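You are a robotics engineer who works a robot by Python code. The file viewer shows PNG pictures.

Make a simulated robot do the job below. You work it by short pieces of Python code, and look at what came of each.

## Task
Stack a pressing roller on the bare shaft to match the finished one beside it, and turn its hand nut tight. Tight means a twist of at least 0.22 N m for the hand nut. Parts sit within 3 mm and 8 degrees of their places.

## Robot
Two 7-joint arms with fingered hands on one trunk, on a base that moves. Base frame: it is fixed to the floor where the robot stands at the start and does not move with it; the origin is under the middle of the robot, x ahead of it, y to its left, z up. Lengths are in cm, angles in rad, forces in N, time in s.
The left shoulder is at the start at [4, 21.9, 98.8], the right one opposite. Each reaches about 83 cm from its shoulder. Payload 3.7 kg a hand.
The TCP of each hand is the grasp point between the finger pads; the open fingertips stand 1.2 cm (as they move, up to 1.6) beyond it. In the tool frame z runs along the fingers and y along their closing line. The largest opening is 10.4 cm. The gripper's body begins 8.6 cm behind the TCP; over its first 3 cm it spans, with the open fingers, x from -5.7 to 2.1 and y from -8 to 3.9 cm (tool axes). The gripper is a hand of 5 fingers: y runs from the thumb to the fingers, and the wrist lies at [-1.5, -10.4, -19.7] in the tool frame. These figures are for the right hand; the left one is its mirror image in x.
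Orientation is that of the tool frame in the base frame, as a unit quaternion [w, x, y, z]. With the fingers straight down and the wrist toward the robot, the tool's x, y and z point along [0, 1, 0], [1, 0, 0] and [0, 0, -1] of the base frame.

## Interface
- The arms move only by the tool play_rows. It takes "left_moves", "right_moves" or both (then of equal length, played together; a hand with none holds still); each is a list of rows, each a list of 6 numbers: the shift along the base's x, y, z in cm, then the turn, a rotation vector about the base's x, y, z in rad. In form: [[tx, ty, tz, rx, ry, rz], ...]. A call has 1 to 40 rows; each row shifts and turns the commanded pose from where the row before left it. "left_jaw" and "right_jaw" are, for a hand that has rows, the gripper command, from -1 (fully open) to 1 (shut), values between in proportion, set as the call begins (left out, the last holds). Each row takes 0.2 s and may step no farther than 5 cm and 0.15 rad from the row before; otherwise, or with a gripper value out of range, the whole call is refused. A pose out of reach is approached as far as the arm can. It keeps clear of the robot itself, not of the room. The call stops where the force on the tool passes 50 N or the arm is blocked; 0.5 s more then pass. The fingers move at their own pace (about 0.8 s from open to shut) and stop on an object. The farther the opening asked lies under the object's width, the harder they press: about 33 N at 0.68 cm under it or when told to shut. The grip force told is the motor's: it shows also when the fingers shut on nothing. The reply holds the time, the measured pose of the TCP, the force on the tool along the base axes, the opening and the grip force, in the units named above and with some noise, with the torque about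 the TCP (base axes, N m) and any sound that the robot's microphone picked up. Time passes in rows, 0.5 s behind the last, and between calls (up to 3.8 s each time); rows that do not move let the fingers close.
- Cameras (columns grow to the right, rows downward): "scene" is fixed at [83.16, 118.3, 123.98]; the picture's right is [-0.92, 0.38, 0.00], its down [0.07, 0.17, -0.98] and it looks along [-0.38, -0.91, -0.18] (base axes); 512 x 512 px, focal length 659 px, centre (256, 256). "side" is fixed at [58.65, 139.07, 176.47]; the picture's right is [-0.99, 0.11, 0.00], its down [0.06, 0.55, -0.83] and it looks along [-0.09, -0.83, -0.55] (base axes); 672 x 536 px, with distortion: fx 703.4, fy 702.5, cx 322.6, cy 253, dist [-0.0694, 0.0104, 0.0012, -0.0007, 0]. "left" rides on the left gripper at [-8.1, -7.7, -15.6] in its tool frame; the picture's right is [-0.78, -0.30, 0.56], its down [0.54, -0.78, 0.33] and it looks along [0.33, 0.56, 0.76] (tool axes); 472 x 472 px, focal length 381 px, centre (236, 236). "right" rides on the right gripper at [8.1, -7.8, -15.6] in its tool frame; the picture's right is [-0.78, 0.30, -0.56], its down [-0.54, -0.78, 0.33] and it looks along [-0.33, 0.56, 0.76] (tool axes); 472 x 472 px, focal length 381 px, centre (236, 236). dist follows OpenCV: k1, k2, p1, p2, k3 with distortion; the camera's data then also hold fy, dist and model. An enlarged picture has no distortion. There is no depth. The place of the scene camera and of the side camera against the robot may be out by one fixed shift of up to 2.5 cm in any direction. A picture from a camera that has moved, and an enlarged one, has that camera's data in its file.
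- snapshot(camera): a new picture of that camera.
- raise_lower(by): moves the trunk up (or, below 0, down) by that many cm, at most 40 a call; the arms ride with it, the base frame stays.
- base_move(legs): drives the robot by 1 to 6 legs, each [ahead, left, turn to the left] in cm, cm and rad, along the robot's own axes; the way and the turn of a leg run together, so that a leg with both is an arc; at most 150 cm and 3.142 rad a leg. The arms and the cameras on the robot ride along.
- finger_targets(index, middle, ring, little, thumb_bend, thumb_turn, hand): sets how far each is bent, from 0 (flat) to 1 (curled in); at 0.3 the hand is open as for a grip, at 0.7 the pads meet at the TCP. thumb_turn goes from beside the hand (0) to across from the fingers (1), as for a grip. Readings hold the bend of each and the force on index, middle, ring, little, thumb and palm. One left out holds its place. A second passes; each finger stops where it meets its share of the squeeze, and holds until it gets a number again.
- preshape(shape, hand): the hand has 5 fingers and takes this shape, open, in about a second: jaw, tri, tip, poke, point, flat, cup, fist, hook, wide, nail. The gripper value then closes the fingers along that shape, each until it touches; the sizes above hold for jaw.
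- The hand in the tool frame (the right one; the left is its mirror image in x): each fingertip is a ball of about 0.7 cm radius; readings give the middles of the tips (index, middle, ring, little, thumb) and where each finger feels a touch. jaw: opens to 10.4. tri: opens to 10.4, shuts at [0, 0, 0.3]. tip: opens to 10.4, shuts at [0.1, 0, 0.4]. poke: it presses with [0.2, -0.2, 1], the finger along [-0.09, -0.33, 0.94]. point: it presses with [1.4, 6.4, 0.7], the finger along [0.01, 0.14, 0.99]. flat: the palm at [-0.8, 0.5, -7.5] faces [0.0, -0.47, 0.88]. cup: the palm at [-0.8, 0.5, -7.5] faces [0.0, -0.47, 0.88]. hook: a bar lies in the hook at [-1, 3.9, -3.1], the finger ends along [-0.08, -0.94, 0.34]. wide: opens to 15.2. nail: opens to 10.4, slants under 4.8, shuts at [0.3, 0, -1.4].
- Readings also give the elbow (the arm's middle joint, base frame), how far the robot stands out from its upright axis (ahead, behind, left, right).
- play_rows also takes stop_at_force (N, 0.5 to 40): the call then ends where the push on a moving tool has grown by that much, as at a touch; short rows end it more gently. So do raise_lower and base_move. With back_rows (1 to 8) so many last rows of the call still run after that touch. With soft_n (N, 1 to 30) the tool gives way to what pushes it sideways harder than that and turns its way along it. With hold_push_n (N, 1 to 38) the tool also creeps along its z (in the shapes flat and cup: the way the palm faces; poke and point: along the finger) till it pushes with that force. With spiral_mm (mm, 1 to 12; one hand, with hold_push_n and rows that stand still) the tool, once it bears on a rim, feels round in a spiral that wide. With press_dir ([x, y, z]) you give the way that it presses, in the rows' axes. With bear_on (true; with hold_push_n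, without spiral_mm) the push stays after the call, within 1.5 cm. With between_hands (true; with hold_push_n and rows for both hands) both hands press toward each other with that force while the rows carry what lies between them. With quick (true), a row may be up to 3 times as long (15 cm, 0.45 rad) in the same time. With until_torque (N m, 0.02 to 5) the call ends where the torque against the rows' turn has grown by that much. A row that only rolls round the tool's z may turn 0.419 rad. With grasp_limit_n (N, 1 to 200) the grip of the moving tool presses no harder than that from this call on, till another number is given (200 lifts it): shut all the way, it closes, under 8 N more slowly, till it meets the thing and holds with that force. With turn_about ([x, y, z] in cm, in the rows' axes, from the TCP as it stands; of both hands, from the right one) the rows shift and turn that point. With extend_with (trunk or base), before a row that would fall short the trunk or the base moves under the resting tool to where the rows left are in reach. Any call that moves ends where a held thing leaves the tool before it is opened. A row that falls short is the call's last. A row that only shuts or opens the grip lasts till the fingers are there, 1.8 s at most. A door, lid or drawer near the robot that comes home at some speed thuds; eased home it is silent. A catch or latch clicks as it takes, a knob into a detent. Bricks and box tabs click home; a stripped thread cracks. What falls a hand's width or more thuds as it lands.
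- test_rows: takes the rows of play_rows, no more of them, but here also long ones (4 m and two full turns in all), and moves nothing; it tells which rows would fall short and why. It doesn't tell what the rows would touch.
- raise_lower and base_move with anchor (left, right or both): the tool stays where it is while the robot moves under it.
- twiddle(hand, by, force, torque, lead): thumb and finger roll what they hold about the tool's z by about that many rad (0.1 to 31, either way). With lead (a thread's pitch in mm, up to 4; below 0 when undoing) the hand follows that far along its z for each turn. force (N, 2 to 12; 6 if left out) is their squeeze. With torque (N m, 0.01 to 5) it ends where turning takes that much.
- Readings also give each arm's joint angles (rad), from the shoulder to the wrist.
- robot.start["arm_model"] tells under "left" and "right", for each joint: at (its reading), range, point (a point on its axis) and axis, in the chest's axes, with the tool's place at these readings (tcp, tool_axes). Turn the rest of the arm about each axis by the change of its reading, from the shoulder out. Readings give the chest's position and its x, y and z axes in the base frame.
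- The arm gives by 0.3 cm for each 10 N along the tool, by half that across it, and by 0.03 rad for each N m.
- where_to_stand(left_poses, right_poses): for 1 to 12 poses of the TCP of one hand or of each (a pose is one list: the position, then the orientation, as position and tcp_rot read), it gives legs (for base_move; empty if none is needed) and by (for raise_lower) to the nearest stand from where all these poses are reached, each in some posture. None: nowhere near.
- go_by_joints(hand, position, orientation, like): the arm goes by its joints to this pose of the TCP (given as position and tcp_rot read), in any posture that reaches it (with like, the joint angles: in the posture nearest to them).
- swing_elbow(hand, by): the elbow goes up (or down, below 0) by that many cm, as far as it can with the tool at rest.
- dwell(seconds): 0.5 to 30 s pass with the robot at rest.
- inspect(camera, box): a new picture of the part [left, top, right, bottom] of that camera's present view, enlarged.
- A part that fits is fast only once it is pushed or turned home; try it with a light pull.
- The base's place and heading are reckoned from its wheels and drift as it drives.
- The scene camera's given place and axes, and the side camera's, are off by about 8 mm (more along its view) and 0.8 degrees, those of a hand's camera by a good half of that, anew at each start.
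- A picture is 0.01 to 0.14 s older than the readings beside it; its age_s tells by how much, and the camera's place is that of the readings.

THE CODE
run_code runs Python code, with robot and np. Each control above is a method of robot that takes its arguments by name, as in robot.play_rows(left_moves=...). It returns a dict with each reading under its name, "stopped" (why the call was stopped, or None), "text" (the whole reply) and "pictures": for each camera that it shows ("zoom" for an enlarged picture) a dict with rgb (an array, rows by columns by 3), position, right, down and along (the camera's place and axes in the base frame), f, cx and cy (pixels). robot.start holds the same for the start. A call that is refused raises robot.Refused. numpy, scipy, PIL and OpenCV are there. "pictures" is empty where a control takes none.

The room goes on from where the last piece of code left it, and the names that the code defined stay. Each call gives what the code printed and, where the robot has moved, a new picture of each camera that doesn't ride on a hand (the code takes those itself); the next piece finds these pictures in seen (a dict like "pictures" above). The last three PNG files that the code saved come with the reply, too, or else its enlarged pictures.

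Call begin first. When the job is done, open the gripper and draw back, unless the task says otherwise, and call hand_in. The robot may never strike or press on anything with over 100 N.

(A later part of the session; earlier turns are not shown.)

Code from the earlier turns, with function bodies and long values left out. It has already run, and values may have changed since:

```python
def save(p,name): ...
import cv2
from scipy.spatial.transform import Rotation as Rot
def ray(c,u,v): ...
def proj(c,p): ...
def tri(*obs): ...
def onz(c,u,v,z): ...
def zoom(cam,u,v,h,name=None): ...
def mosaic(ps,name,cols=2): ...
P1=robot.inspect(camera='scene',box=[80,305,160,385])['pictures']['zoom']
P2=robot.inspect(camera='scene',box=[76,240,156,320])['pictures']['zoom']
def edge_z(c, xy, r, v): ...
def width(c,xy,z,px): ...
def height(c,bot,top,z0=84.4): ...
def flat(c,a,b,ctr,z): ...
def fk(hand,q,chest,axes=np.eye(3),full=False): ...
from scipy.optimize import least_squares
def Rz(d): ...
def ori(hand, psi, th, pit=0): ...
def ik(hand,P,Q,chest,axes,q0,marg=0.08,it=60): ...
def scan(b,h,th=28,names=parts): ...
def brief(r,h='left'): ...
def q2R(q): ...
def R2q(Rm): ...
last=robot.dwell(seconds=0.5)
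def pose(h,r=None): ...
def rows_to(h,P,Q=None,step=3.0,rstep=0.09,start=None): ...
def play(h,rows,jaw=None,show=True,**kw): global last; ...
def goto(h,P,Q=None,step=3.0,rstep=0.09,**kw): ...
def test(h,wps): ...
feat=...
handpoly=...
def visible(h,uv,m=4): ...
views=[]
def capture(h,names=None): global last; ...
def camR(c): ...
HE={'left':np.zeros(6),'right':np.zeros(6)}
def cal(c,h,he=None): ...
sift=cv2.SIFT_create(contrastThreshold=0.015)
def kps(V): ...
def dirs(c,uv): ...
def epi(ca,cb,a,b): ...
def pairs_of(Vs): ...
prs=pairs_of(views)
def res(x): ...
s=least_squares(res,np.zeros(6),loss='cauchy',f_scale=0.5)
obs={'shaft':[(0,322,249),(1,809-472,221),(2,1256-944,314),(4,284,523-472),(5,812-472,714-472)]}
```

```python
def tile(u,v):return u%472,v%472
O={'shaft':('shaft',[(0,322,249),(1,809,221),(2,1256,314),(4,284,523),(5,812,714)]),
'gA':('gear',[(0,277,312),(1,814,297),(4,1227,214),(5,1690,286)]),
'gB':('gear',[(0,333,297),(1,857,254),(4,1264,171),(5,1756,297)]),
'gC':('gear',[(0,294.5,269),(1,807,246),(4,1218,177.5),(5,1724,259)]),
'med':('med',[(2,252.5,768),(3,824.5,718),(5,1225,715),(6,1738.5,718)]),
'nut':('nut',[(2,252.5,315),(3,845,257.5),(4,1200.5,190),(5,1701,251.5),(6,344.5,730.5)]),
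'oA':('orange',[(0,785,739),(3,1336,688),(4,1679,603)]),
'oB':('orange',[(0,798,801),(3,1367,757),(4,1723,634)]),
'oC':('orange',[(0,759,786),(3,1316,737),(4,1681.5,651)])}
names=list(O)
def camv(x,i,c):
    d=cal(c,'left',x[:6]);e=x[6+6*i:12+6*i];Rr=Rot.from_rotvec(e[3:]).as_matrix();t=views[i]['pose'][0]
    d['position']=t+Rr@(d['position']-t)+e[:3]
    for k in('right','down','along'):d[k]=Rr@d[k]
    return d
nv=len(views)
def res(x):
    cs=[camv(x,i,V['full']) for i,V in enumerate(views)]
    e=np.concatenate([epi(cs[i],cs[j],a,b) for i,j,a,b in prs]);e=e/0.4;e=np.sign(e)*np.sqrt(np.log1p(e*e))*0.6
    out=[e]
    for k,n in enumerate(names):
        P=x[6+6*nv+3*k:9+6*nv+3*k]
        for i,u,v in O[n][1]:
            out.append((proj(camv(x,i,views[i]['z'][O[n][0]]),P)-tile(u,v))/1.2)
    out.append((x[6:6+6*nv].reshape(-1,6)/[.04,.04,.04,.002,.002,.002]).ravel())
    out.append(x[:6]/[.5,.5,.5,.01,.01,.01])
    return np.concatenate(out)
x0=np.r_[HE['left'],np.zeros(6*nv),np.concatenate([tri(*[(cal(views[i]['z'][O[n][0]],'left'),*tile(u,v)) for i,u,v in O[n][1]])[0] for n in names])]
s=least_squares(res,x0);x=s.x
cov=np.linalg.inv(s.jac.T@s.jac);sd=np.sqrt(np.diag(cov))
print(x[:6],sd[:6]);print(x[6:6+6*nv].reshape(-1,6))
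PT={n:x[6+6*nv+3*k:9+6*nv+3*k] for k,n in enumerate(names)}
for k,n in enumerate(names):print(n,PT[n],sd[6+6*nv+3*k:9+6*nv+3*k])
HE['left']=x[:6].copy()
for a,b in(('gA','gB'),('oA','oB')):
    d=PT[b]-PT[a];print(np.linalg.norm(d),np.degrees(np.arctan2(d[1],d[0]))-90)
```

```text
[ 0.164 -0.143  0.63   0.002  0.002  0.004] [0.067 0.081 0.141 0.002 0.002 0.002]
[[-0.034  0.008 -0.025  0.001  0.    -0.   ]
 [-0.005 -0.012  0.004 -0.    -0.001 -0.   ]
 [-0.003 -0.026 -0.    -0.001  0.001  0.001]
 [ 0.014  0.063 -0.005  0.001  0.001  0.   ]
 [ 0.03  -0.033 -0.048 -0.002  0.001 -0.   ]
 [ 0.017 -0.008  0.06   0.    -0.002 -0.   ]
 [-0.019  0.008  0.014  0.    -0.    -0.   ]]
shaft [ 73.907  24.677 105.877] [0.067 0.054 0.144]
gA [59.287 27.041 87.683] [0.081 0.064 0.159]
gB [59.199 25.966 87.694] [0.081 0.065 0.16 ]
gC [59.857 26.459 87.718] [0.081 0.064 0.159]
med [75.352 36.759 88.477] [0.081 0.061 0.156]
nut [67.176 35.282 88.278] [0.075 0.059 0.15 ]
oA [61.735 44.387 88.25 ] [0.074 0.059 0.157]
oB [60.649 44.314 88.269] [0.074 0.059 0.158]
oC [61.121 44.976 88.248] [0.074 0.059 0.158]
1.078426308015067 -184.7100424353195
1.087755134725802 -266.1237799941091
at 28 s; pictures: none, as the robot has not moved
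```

```python
Z0=[[0,0,0,0,0,0]]
goto('left',(62,20,120),ori('left',-30,25))
for j in [-0.6,-0.35,-0.15,0.05,0.25,0.45,0.6]:
    r=play('left',Z0*2,jaw=j,show=False);print(j,r['left_finger_gap'],r['left_fingertips'][0],r['left_fingertips'][4],r['left_fingertips'][1],r['left_bend'])
play('left',Z0*2,jaw=-1,show=False)
# similarity map from the fixed cameras' coordinates to the hand camera's
A_=np.array([[75.34,23.079],[60.842,24.308],[62.015,43.822],[68.358,33.405],[76.855,35.105]]);B_=np.array([PT[k][:2] for k in('shaft','gC','oC','nut','med')])
Mx,_=cv2.estimateAffinePartial2D(A_,B_,method=cv2.LMEDS);print(Mx)
TZ=86.25
for k,p,hh in [('brass',(48.995,19.072),1.2),('short',(39.535,26.102),1.2),('black',(51.403,38.551),2),('long',(65.991,53.021),4),('bearing',(71.511,-3.349),1.2),('pat',(63.572,9.713),20.3)]:
    feat[k]=np.r_[Mx@np.r_[p,1],TZ+hh]
for k,n in [('shaft','shaft'),('gear','gC'),('orange','oC'),('nut','nut'),('med','med')]:feat[k]=PT[n].copy()
del feat['far'];print(feat)
V=capture('left');print(list(V['z']))
mosaic([V['full']]+list(V['z'].values()),'a.png',cols=3)
```

```text
t 30.5 stop None | pos [62.08, 19.66, 120.0] F [-1.0, -0.3, 0.1] T [-0.02, 0.04, -0.02] gap 10.17 grip 0.1
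-0.6 8.21 [0.03, 4.92, 0.46] [0.06, -4.84, 0.26] [0.82, -0.38, -4.8] [0.38, 0.93, 0.95, 0.96, 0.39, 0.99]
-0.35 7.13 [0.04, 4.26, 0.39] [-0.05, -4.3, 0.27] [0.82, -0.38, -4.8] [0.43, 0.93, 0.95, 0.96, 0.43, 1.0]
-0.15 6.05 [0.01, 3.67, 0.41] [0.08, -3.7, 0.37] [0.82, -0.38, -4.8] [0.46, 0.93, 0.95, 0.96, 0.47, 1.0]
0.05 4.87 [0.0, 3.16, 0.42] [-0.02, -3.27, 0.33] [0.82, -0.38, -4.8] [0.5, 0.93, 0.95, 0.96, 0.51, 1.0]
0.25 3.89 [0.12, 2.54, 0.37] [-0.04, -2.58, 0.19] [0.91, -0.41, -4.73] [0.56, 0.93, 0.95, 0.96, 0.55, 1.0]
0.45 2.67 [0.02, 2.06, 0.36] [-0.05, -2.16, 0.29] [0.91, -0.41, -4.73] [0.59, 0.93, 0.95, 0.96, 0.6, 1.0]
0.6 1.76 [0.03, 1.63, 0.34] [0.01, -1.73, 0.3] [0.91, -0.41, -4.73] [0.62, 0.93, 0.95, 0.96, 0.63, 1.0]
[[ 0.967  0.008  0.797]
 [-0.008  0.967  3.296]]
{'shaft': array([ 73.907,  24.677, 105.877]), 'gear': array([59.857, 26.459, 87.718]), 'brass': array([48.338, 21.342, 87.45 ]), 'short': array([39.246, 28.218, 87.45 ]), 'black': array([50.825, 40.161, 88.25 ]), 'orange': array([61.121, 44.976, 88.248]), 'nut': array([67.176, 35.282, 88.278]), 'med': array([75.352, 36.759, 88.477]), 'long': array([65.052, 54.037, 90.25 ]), 'bearing': array([69.931, -0.526, 87.45 ]), 'pat': array([ 62.359,  12.172, 106.55 ])}
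['med', 'bearing', 'pat']
at 48 s; pictures: scene, side, a.png
```

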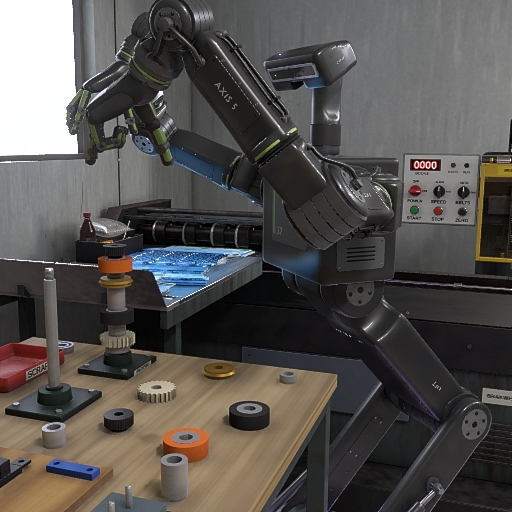

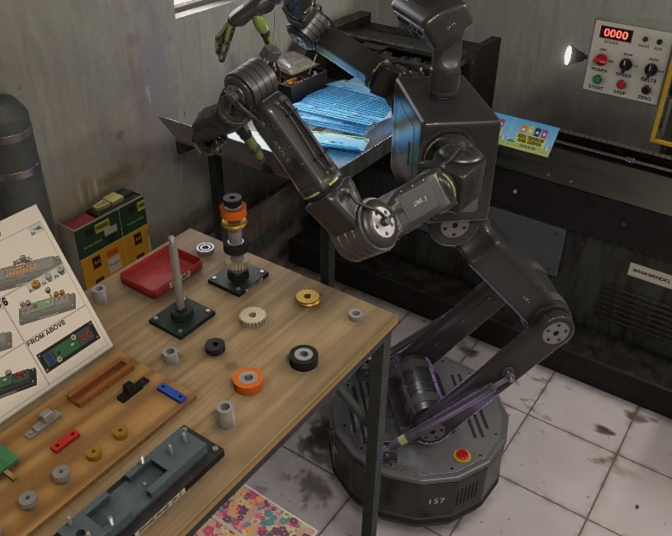

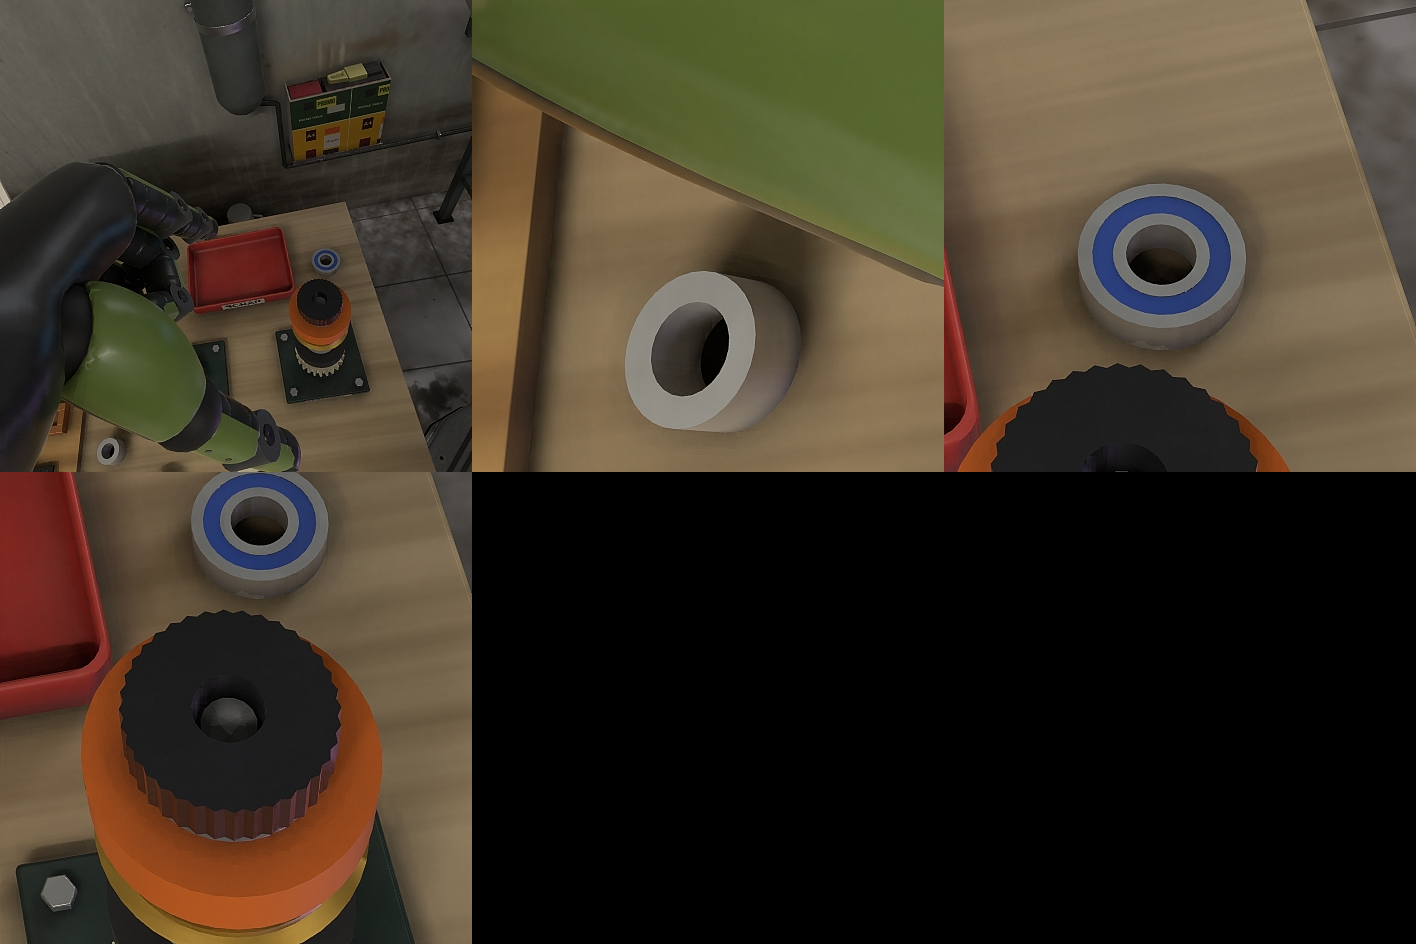

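```python
c=cal(V['z']['bearing'],'left');feat['bearing']=onz(c,217,255,TZ+1.2);print(feat['bearing'],np.linalg.norm(onz(c,134,255,TZ+1.2)-onz(c,301,255,TZ+1.2)))
print('med',onz(cal(V['z']['med'],'left'),690-472,349,TZ+2.2))
cf=cal(V['full'],'left');print('tray',onz(cf,286,230,TZ+2),onz(cf,293,290,TZ+2),'pat',onz(cal(V['z']['pat'],'left'),228,708-472,106.55))
goto('left',(56,50,116),ori('left',0,28))
r=robot.preshape(shape='tip',hand='right');last=r
bx,by,_=feat['bearing']
test('right',[((bx,by,113),ori('right',15,28)),((bx,by,87.3),ori('right',15,28)),((bx,by,113),ori('right',15,28)),((50,29.7,113),ori('right',45,28)),((50,29.7,87.3),ori('right',45,28))])
goto('right',(bx,by-3,113),ori('right',15,28),jaw=-0.3)
VR=capture('right',['bearing'])
mosaic([VR['full']]+list(VR['z'].values()),'a.png')
```

```text
[70.087  0.01  87.45 ] 3.974378097479619
med [75.312 36.819 88.45 ]
tray [77.586 -0.404 88.25 ] [70.705  6.809 88.25 ] pat [ 62.613  12.008 106.55 ]
t 53.0 stop None | pos [56.04, 50.11, 116.09] F [0.0, -0.4, 0.3] T [0.02, -0.01, 0.01] gap 9.56 grip 0.2
every row is in reach
right fingertips at the last pose, as now bent (base frame): [[53.9, 33.8, 87.1], [51.7, 27.2, 91.0], [52.7, 25.7, 90.9], [53.5, 24.7, 91.0], [45.5, 25.4, 87.1]]
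t 57.2 stop None | pos [70.05, -2.85, 112.71] F [0.2, 0.2, -0.3] T [0.02, -0.02, -0.01] gap 6.5 grip 0.0
at 59 s; pictures: scene, side, a.png
```

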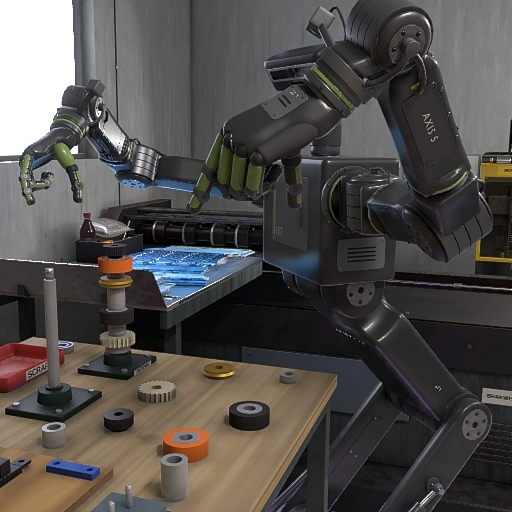

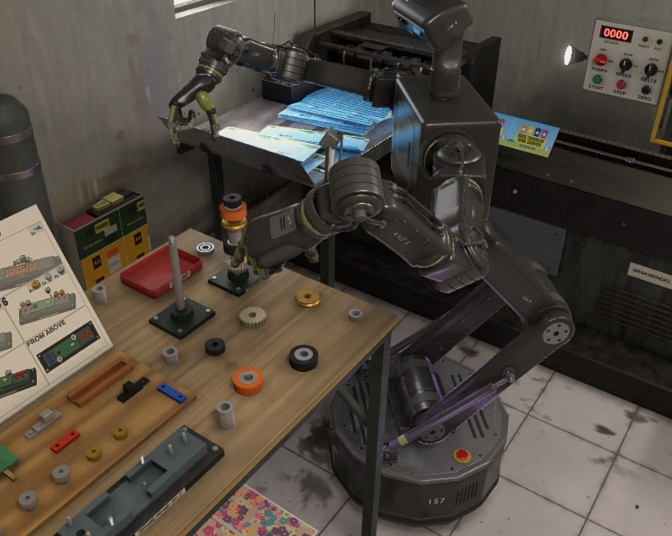

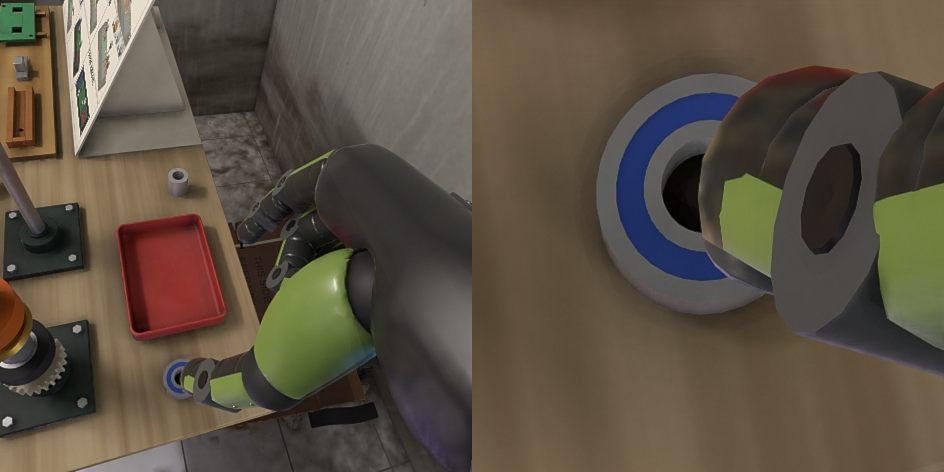

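```python
def tcp_for(G,Q):return np.asarray(G,float)-0.35*Q[:,2]
Qr=ori('right',8,28)
print(last['right_elbow'])
goto('right',tcp_for((bx,by,101),Qr),Qr,jaw=-0.1,step=2.5);print(last['right_elbow'])
if last['right_elbow'][2]>104:
    goto('right',tcp_for((bx,by,91),Qr),Qr,step=1.5,stop_at_force=5);print(last['right_elbow'])
VR=capture('right',['bearing'])
mosaic([VR['full']]+list(VR['z'].values()),'a.png')
```

```text
[47.35, -37.62, 116.98]
t 63.3 stop None | pos [70.01, -0.41, 101.36] F [-0.3, 0.0, -0.4] T [0.03, 0.04, -0.03] gap 5.6 grip 0.0
[47.39, -37.92, 112.17]
t 68.6 stop None | pos [70.08, -0.01, 91.51] F [-0.3, -0.4, -0.2] T [-0.04, -0.02, 0.03] gap 5.6 grip 0.1
[47.1, -37.63, 106.79]
at 71 s; pictures: scene, side, a.png
```

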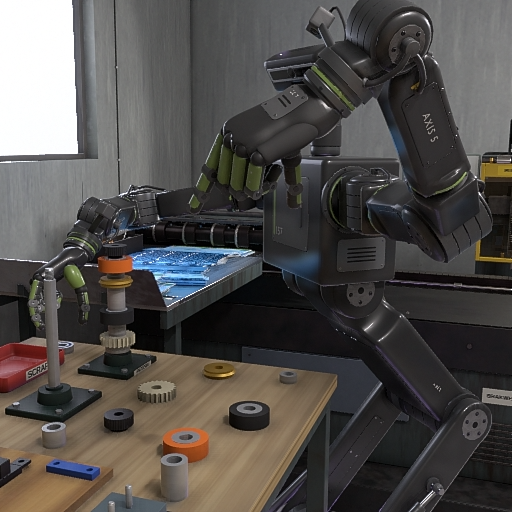

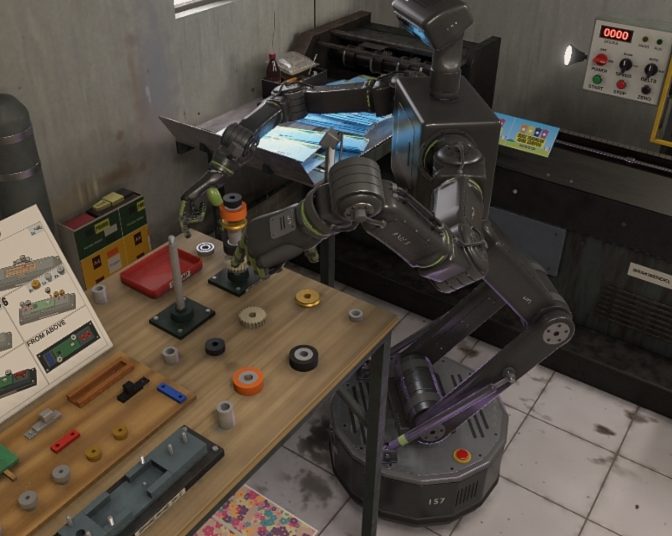

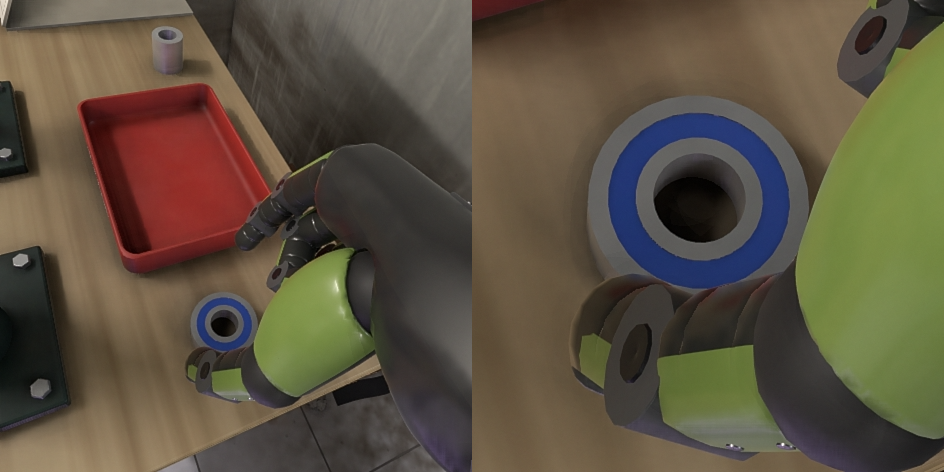

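```python
print(onz(VR['z']['bearing'],226,198,TZ+1.2),onz(VR['full'],224,322,TZ+1.2))
p,Rm=pose('right');tips=np.array(last['right_fingertips'])@Rm.T+p;print(tips,proj(VR['full'],tips))
goto('right',tcp_for((bx,by,88.2),Qr),Qr,step=0.7,stop_at_force=2)
if not last['stopped']:
    play('right',[[0,0,-0.1,0,0,0]]*16,stop_at_force=1.5)
p,Rm=pose('right');tips=np.array(last['right_fingertips'])@Rm.T+p;print(tips);print(last['text'][:60],last['right_finger forces'])
VR=capture('right',['bearing'])
mosaic([VR['full']]+list(VR['z'].values()),'a.png')
```

```text
[70.665  0.464 87.45 ] [70.734  0.502 87.45 ]
[[73.613  0.81  91.199]
 [70.151 -3.115 95.178]
 [70.067 -4.908 95.239]
 [70.102 -6.177 95.25 ]
 [66.424 -0.352 91.233]] [[248.969 250.798]
 [317.718 305.72 ]
 [359.846 327.213]
 [390.961 341.164]
 [207.149 382.261]]
t 74.3 stop None | pos [70.13, -0.16, 88.61] F [-0.3, 0.3, 0.0] T [0.0, -0.01, -0.01] gap 5.6 grip 0.1
t 78.2 stop stopped in row 15 (right hand): the force on the tool changed by as much as was asked; the commanded pose now lies on the row's line, as far along as the tool got | pos [70.06, -0.08, 87.3] F [1.2, 0.2, 1.7] T [0.03, -0.03, 0.01] gap 5.7 grip 0.1
[[73.589  0.595 86.905]
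 [70.16  -3.219 90.946]
 [70.077 -5.012 90.996]
 [70.112 -6.281 90.998]
 [66.402 -0.432 87.048]]
time: 78.2
left_position: [56.03, 50.26, 116.01]
left_tcp_ro [1.2, 0.0, 0.0, 0.0, 0.2, 0.1]
at 80 s; pictures: scene, side, a.png
```

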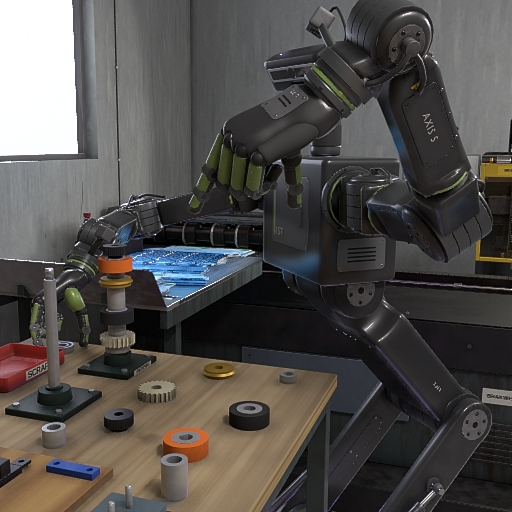

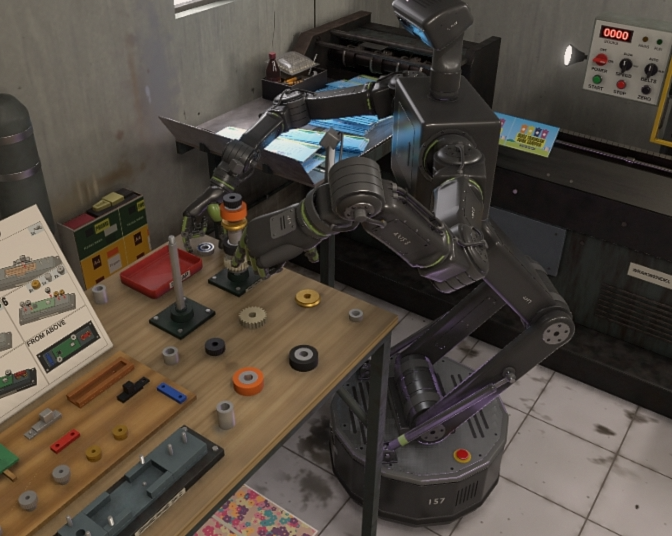

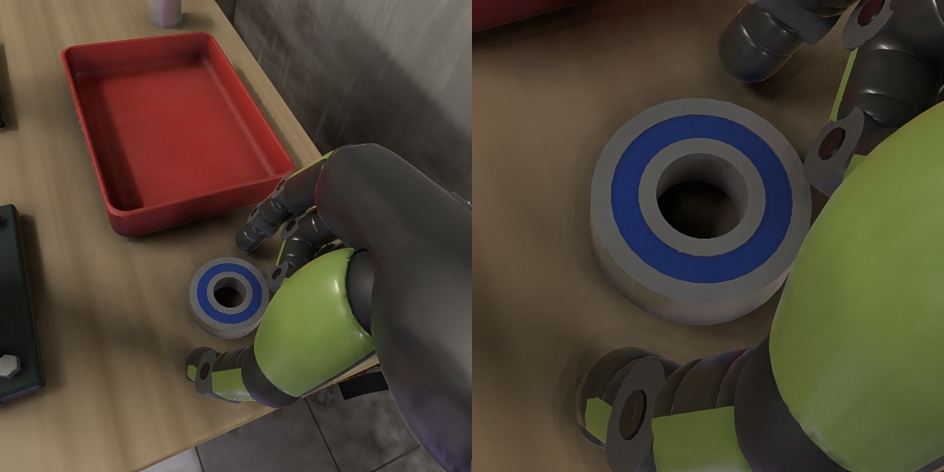

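```python
TZ=86.2
play('right',[[0,0,0.16,0,0,0]])
play('right',Z0*3,jaw=1,grasp_limit_n=12);print(last['right_finger forces'],last['right_fingertips'])
play('right',[[0,0,0.5,0,0,0]]*8);print(last['right_finger forces'],last['right_fingertips'])
f=robot.snapshot(camera='right')['pictures']['right']
mosaic([f,zoom('right',225,305,70),zoom('scene',60,325,30),zoom('side',205,235,30)],'a.png')
```

```text
t 83.1 stop None | pos [70.23, -0.19, 87.3] F [-0.1, -0.2, -0.5] T [0.04, 0.03, 0.01] gap 6.02 grip 0.1
t 85.6 stop None | pos [70.22, -0.18, 87.34] F [0.5, 0.5, 0.5] T [0.03, 0.03, 0.01] gap 3.31 grip 11.7
[10.6, 0.0, 0.1, 0.0, 10.7, 0.0] [[-0.05, 2.3, 0.43], [-0.9, -0.33, -5.59], [-2.44, -0.65, -6.31], [-3.6, -0.63, -6.87], [0.0, -2.52, 0.26]]
t 88.0 stop None | pos [70.08, -0.09, 91.34] F [0.2, 0.4, -0.4] T [0.01, -0.01, -0.01] gap 3.32 grip 11.9
[10.4, 0.0, 0.0, 0.0, 10.4, 0.0] [[-0.05, 2.3, 0.43], [-0.87, -0.21, -5.95], [-2.44, -0.4, -6.48], [-3.65, -0.54, -7.09], [0.21, -2.44, 0.3]]
at 90 s; pictures: scene, side, a.png
```

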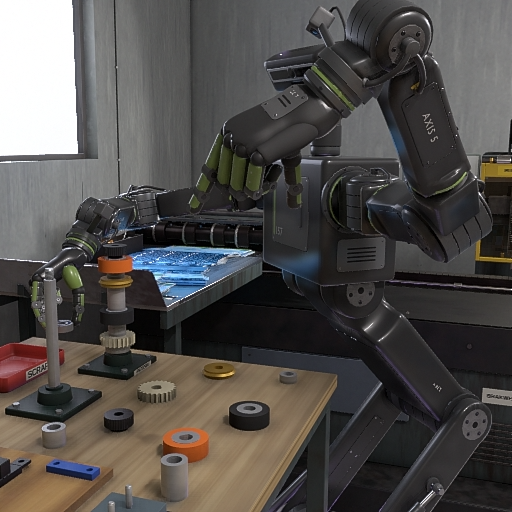

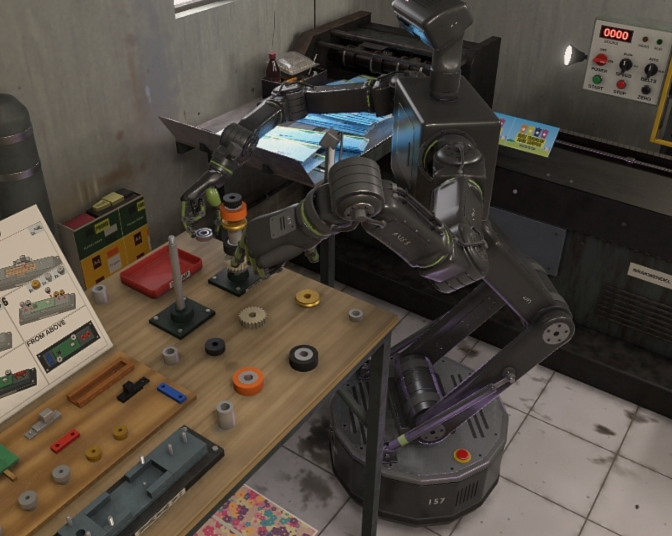

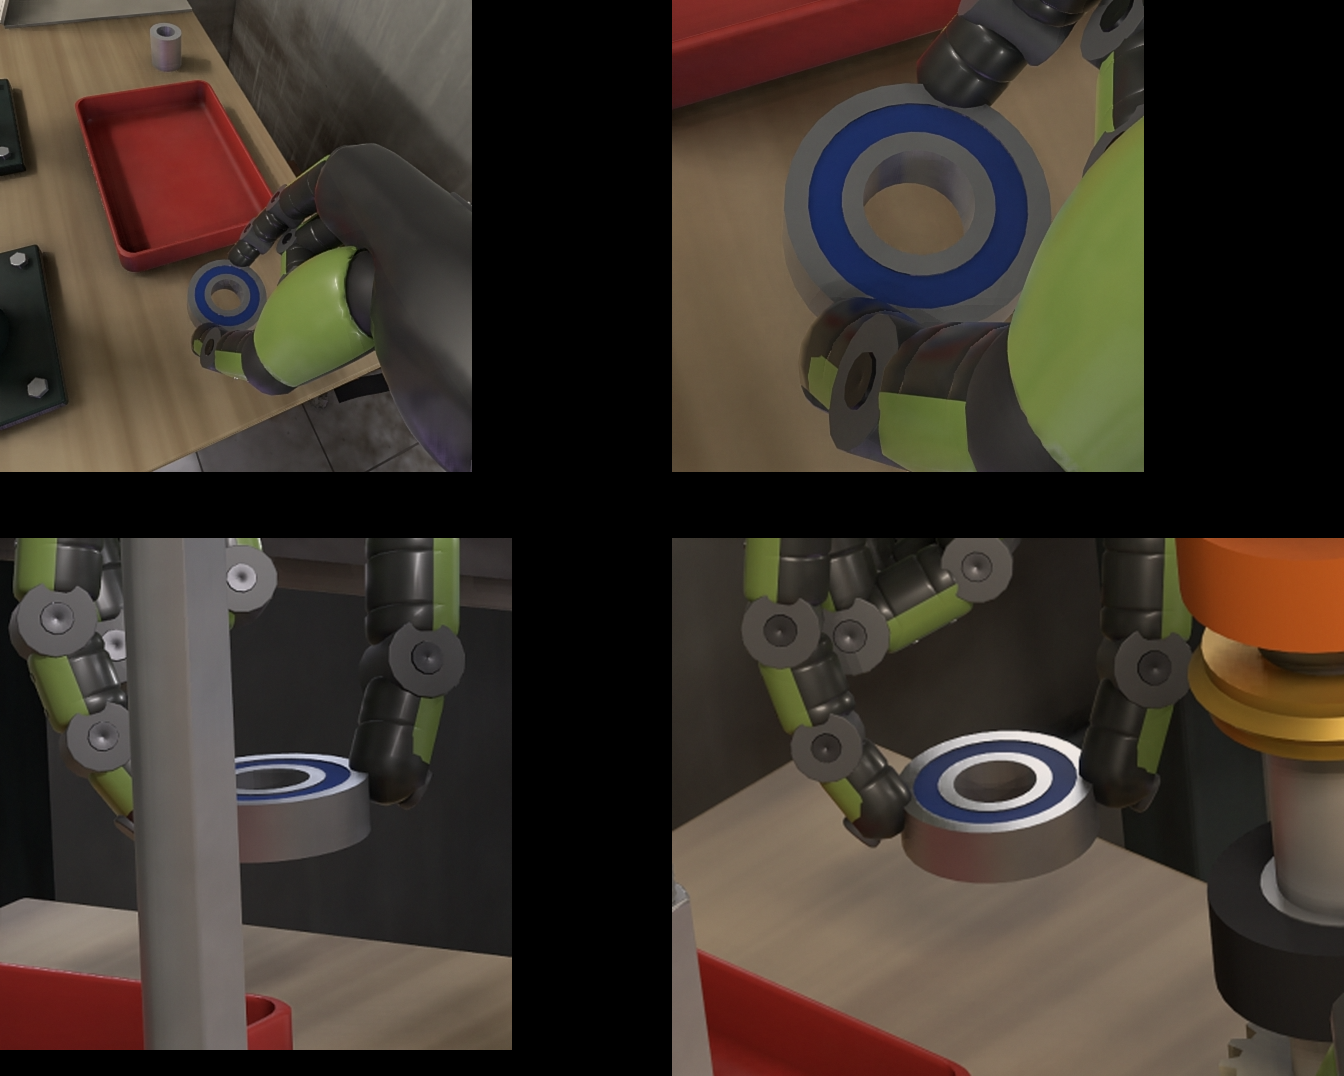

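```python
a1=zoom('right',225,305,45);b1=zoom('scene',66,325,18)
last=robot.dwell(seconds=5);brief(last,'right');print(last['right_fingertips']);print([l for l in last['text'].split('\n') if 'touch' in l])
a2=zoom('right',225,305,45);b2=zoom('scene',66,325,18)
mosaic([a1,a2,b1,b2],'a.png')
```

```text
t 98.3 stop None | pos [70.08, -0.09, 91.32] F [0.9, 0.8, -0.2] T [0.0, 0.01, 0.01] gap 3.32 grip 12.6
[[-0.05, 2.3, 0.43], [-0.87, -0.21, -5.95], [-2.44, -0.4, -6.48], [-3.65, -0.54, -7.09], [0.09, -2.5, 0.34]]
['right_touch: [[-0.01, 1.9, 0.4], -, -, -, [0.06, -2.02, 0.32]]']
at 100 s; pictures: scene, side, a.png
```

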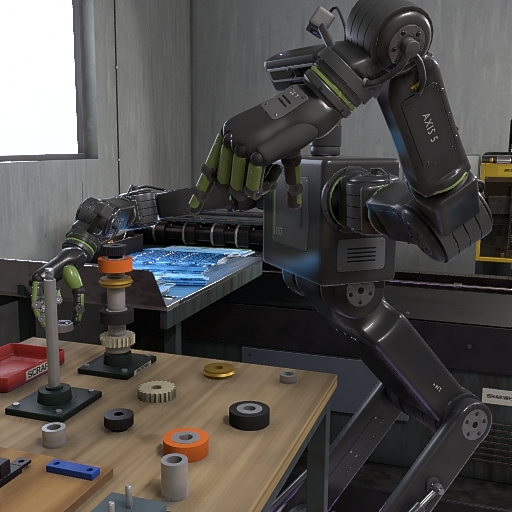

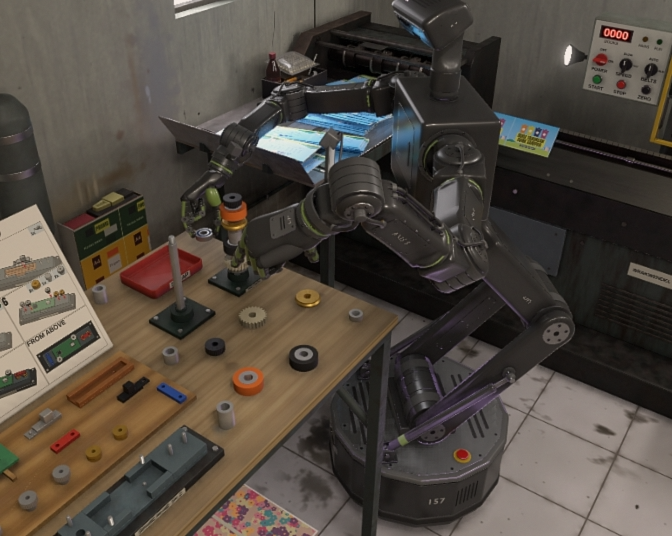

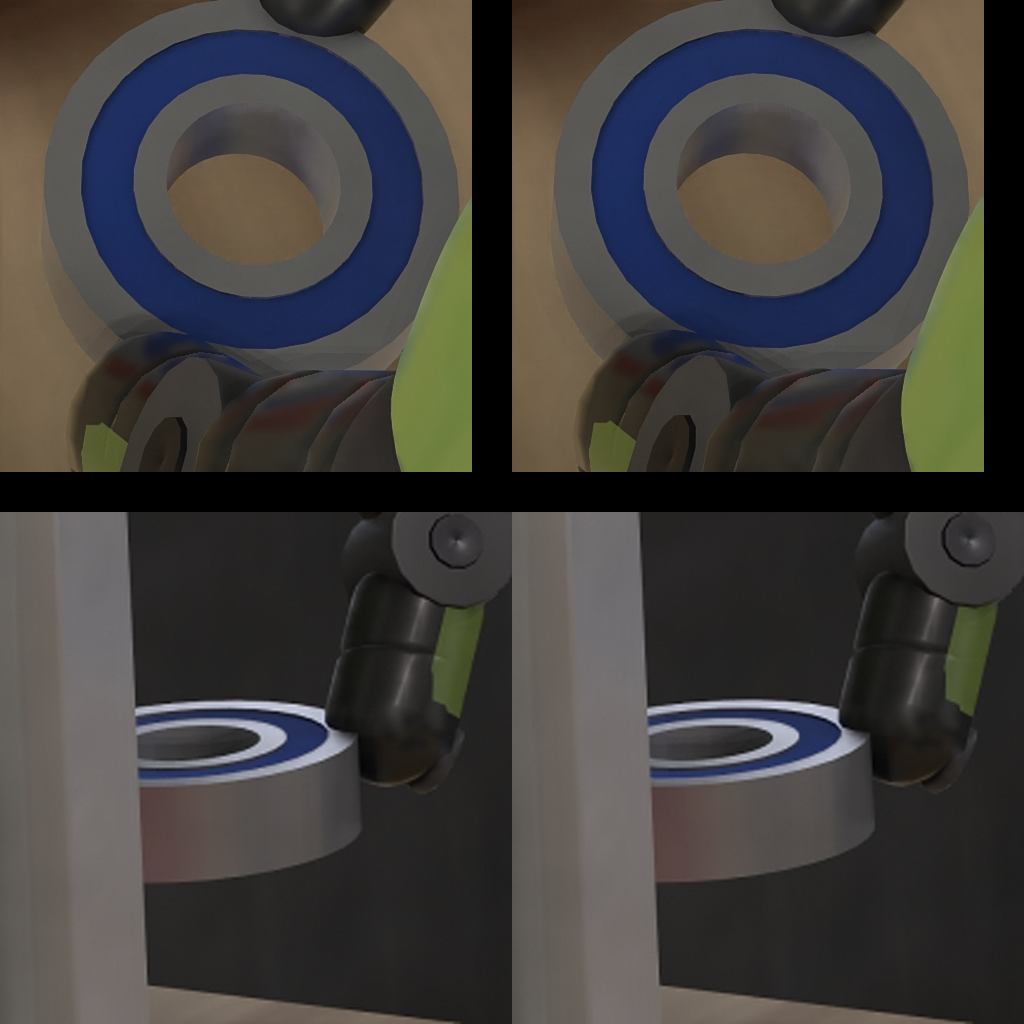

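```python
p,Rm=pose('right')
goto('right',(p[0],p[1],114),step=2)
Qr2=ori('right',45,28)
goto('right',tcp_for((50,29.8,113),Qr2),Qr2,step=2,rstep=0.05);print(last['right_elbow'],last['right_touch'])
if last['right_finger_gap']>3 and not last['stopped']:
    goto('right',tcp_for((50,29.8,93),Qr2),Qr2,step=1.5,stop_at_force=5);print(last['right_elbow'])
mosaic([robot.snapshot(camera='right')['pictures']['right'],zoom('scene',215,350,60),zoom('side',290,290,70)],'a.png',cols=3)
```

```text
t 103.0 stop stopped in row 6 (right hand): the held thing left the tool; the commanded pose is now the measured one | pos [69.99, -0.06, 98.84] F [0.3, 0.0, 0.2] T [-0.03, 0.02, 0.0] gap 0.82 grip 0.0
t 106.7 stop stopped in row 10 (right hand): the force on the tool passed its limit at 56 N (the readings are from after the stop); the commanded pose is now the measured one | pos [64.33, 8.88, 103.95] F [4.5, -4.3, -0.7] T [-0.01, -0.01, -0.02] gap 0.0 grip 11.9
Traceback (most recent call last):
  File "code25", line 5, in <module>
    goto('right',tcp_for((50,29.8,113),Qr2),Qr2,step=2,rstep=0.05);print(last['right_elbow'],last['right_touch'])
                                                                                             ~~~~^^^^^^^^^^^^^^^
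KeyError: 'right_touch'
at 107 s; hardest force stop 56 N; pictures: scene, side
```

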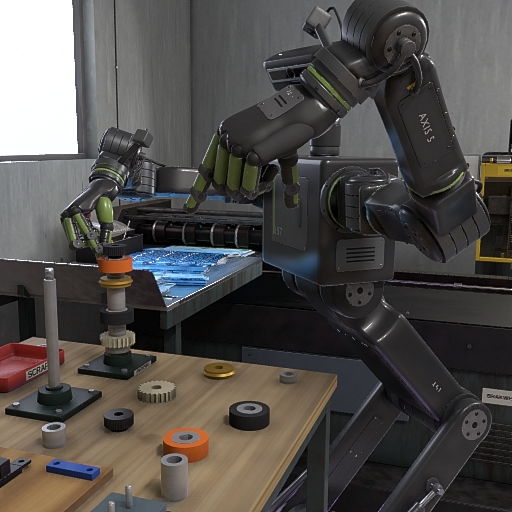

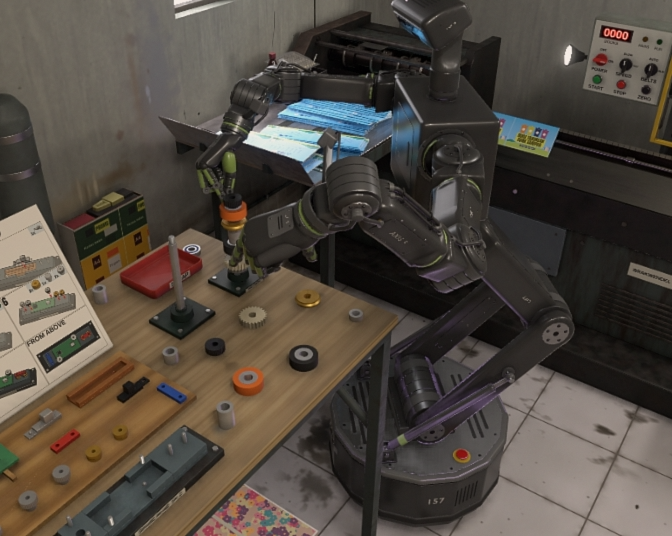

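```python
print(last['text'])
class Stop(Exception):pass
def play(h,rows,jaw=None,show=True,ok=False,**kw):
    global last
    for i in range(0,len(rows),40):
        a={h+'_moves':rows[i:i+40]}
        if jaw is not None:a[h+'_jaw']=float(jaw)
        last=robot.play_rows(**a,**kw)
        if last['stopped']:break
    if show or last['stopped']:brief(last,h)
    for l in last['text'].split('\n'):
        if any(w in l for w in('sound','heard','thud','click','crack','short')):print('  >>',l)
    if last['stopped'] and (not ok or 'as much as was asked' not in last['stopped'] and ok!='any'):raise Stop(last['stopped'])
    return last
play('right',[[0.5,-0.9,0.1,0,0,0]]*6)
goto('right',(68,-4,108),ori('right',8,28),step=1.5,stop_at_force=6,jaw=-0.1)
mosaic([robot.snapshot(camera='right')['pictures']['right'],zoom('scene',120,310,70),zoom('side',225,250,70)],'a.png',cols=3)
Pn=robot.inspect(camera='scene',box=[76,240,156,320])['pictures']['zoom'];Pm=robot.inspect(camera='scene',box=[80,305,160,385])['pictures']['zoom']
mosaic([P2,Pn,P1,Pm],'b.png')
```

```text
time: 106.7
left_position: [56.14, 49.86, 116.11]
left_tcp_rot: [0.166, 0.686, 0.687, -0.173]
left_ft_force: [-0.7, 0.8, -0.2]
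left_ft_torque: [-0.01, 0.01, 0.01]
left_finger_gap: 9.54
left_gripper_force: 0.1
left_shape: tip
left_bend: [0.31, 0.93, 0.95, 0.96, 0.34, 0.98]
left_finger forces: [0.0, 0.1, 0.1, 0.0, 0.0, 0.0]
left_fingertips: [[0.02, 5.52, 0.31], [0.91, -0.41, -4.73], [2.53, -0.67, -5.5], [3.78, -0.79, -6.14], [0.0, -5.96, 0.12]]
left_joint angles: [1.506, 1.314, -0.555, 1.065, 1.649, -1.834, 0.023]
left_elbow: [27.63, 48.22, 113.65]
right_position: [64.33, 8.88, 103.95]
right_tcp_rot: [-0.183, 0.559, 0.8, 0.12]
right_ft_force: [4.5, -4.3, -0.7]
right_ft_torque: [-0.01, -0.01, -0.02]
right_finger_gap: 0.0
right_gripper_force: 11.9
right_shape: tip
right_bend: [0.7, 0.93, 0.95, 0.97, 0.7, 1.0]
right_finger forces: [0.0, 0.0, 0.0, 0.0, 0.0, 0.1]
right_fingertips: [[0.2, 0.25, 0.27], [-0.89, -0.39, -4.76], [-2.51, -0.73, -5.6], [-3.59, -0.81, -6.24], [-0.74, -0.27, 0.21]]
right_joint angles: [1.62, 0.223, -1.337, 1.562, -1.874, 1.14, -1.963]
right_elbow: [49.32, -31.11, 114.27]
right joints allow a turn about the tool's z of: [1.745, -0.698]
trunk travel left (down, up): [-36.0, 11.1]
robot x, y, heading: [14.32, -4.13, -0.01]
stands out: [56.0, 36.7, 70.2, 33.4]
chest position: [14.56, -3.88, 112.19]
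chest axes: [[1.0, -0.0043, -0.0029], [0.0043, 1.0, -0.0018], [0.0029, 0.0018, 1.0]]
stops so far: 1, the hardest at 56 N
stopped in row 10 (right hand): the force on the tool passed its limit at 56 N (the readings are from after the stop); the commanded pose is now the measured one
t 110.8 stop None | pos [67.26, 3.52, 104.58] F [-1.1, 0.2, -0.6] T [0.03, -0.02, 0.03] gap 0.0 grip 11.7
t 115.0 stop None | pos [68.01, -3.94, 107.84] F [-0.8, 0.5, 0.5] T [0.01, -0.03, 0.0] gap 5.78 grip 0.1
at 118 s; pictures: scene, side, b.png
```

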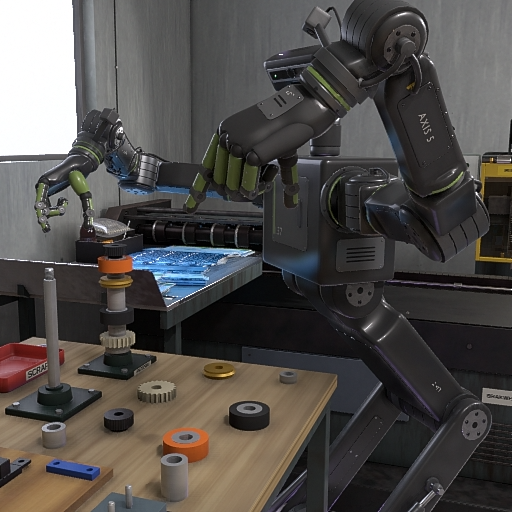

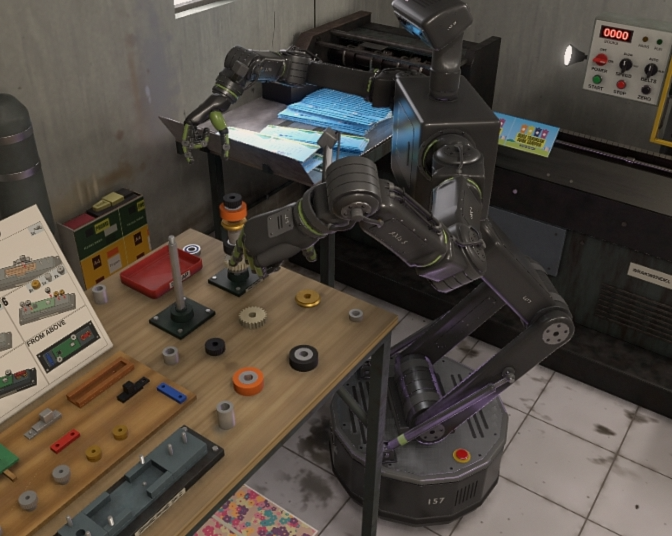

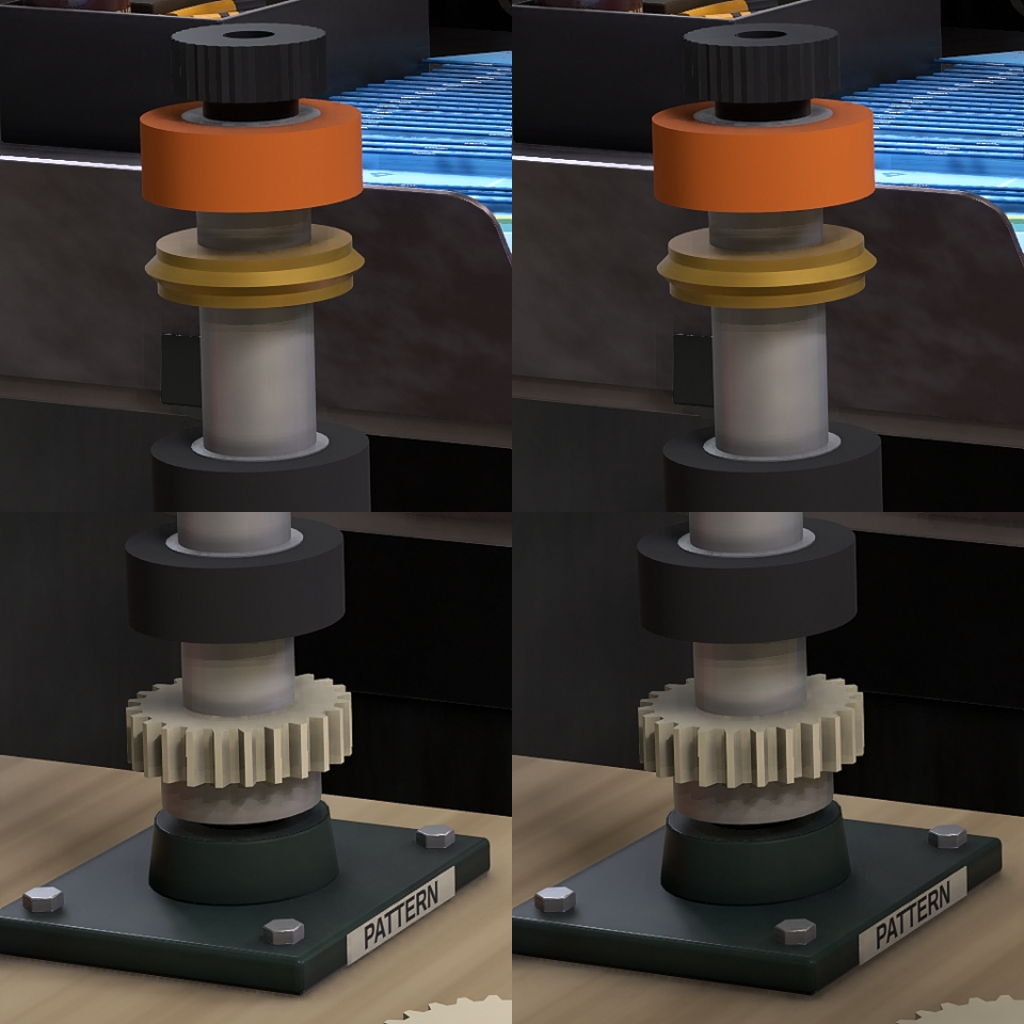

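View /workdir/runs/start0/a.png

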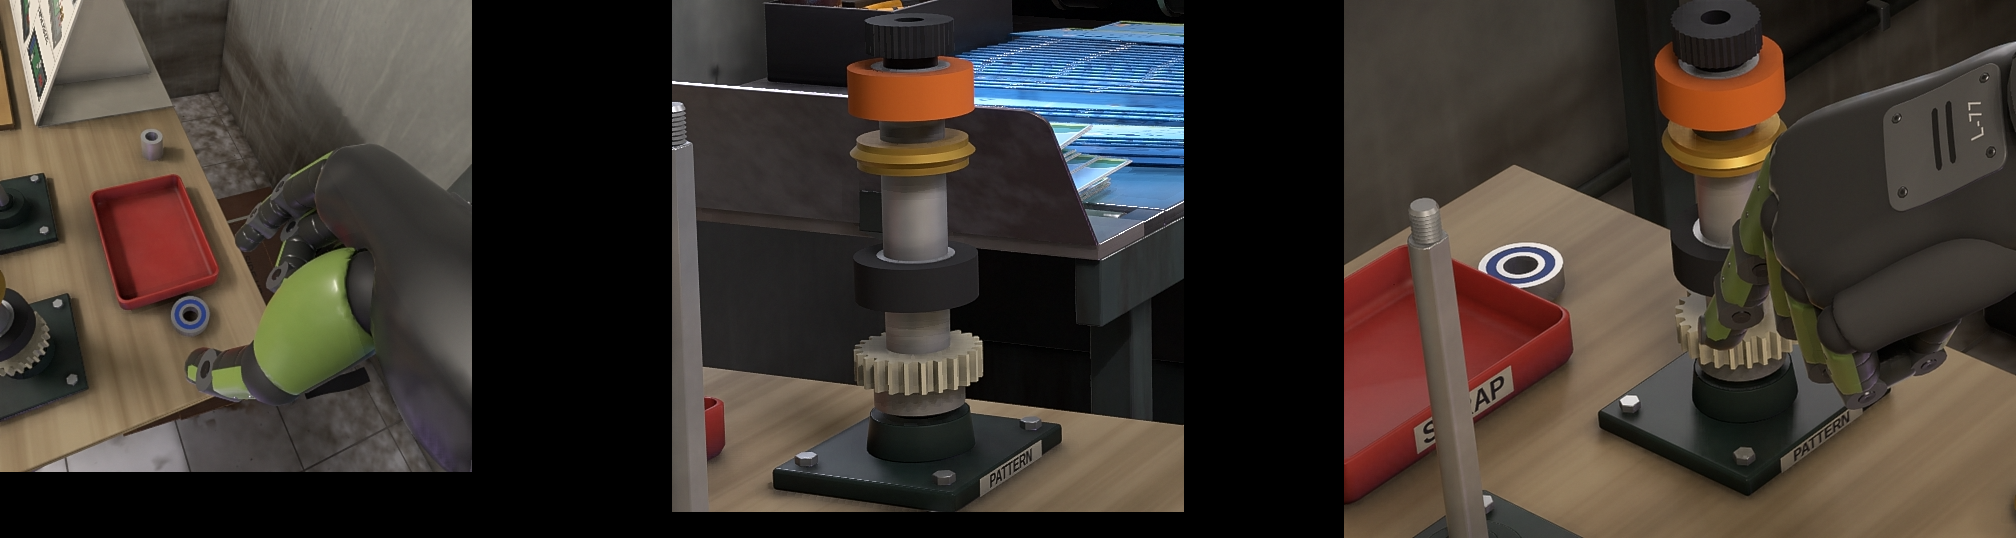

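```python
Vr=[V for V in views if V['h']=='right']
b_old=np.array([70.087,0.01,87.42])
# blue ring's outer diameter from the left camera
cl=cal([V for V in views if V['h']=='left'][-1]['z']['bearing'],'left');Dblue=np.linalg.norm(onz(cl,1093-944,255,87.42)-onz(cl,1231-944,255,87.42));print('blue',Dblue)
def rr(x):
    o=[]
    for V,uv,ends in[(Vr[0],(703-472,186),None),(Vr[1],(226,198),((609-472,190),(790-472,206))),(Vr[2],(230,196),((611-472,188),(791-472,204)))]:
        c=cal(V['z']['bearing'],'right',x);o+=list((onz(c,*uv,87.42)-b_old)[:2]/0.08)
        if ends:o.append((np.linalg.norm(onz(c,*ends[0],87.42)-onz(c,*ends[1],87.42))-Dblue)/0.03)
    return np.r_[o,x/[.5,.5,.5,.008,.008,.008]]
s=least_squares(rr,np.zeros(6));HE['right']=s.x;print(s.x,s.fun)
f=robot.snapshot(camera='right')['pictures']['right'];feat['bearing']=onz(cal(f,'right'),190,314,87.42);print(feat['bearing'])
bx,by,_=feat['bearing']
Qr=ori('right',-42,28,-2)
p,Rm=pose('right');print((ori('right',0,28,-2)@np.array([[0,2.5,0.43],[0,-2.5,0.28]]).T).T)
test('right',[((bx,by-2,110),Qr),((bx,by,87.3),Qr)])
goto('right',(bx,by-2,111),Qr,step=1.5,rstep=0.06,stop_at_force=6)
VR=capture('right',['bearing']);print(last['right_elbow'])
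mosaic([VR['full']]+list(VR['z'].values()),'a.png')
```

```text
blue 3.285847098861182
[ 0.116  0.507 -0.446 -0.005  0.001 -0.001] [ 0.142  0.098 -0.398  0.041  0.222  0.425 -0.    -0.429  0.232  1.014 -0.893 -0.646  0.131 -0.157]
[73.153  0.507 87.42 ]
[[ 2.483  0.243 -0.456]
 [-2.508  0.09  -0.17 ]]
every row is in reach
right fingertips at the last pose, as now bent (base frame): [[75.9, -1.8, 86.9], [70.8, -1.6, 91.1], [69.4, -2.8, 91.1], [68.5, -3.7, 91.1], [70.3, 3.0, 87.2]]
t 125.1 stop None | pos [73.05, -1.59, 110.99] F [-0.8, -0.5, 0.3] T [-0.01, -0.02, -0.01] gap 5.78 grip 0.0
[48.27, -29.99, 120.48]
at 127 s; pictures: scene, side, a.png
```

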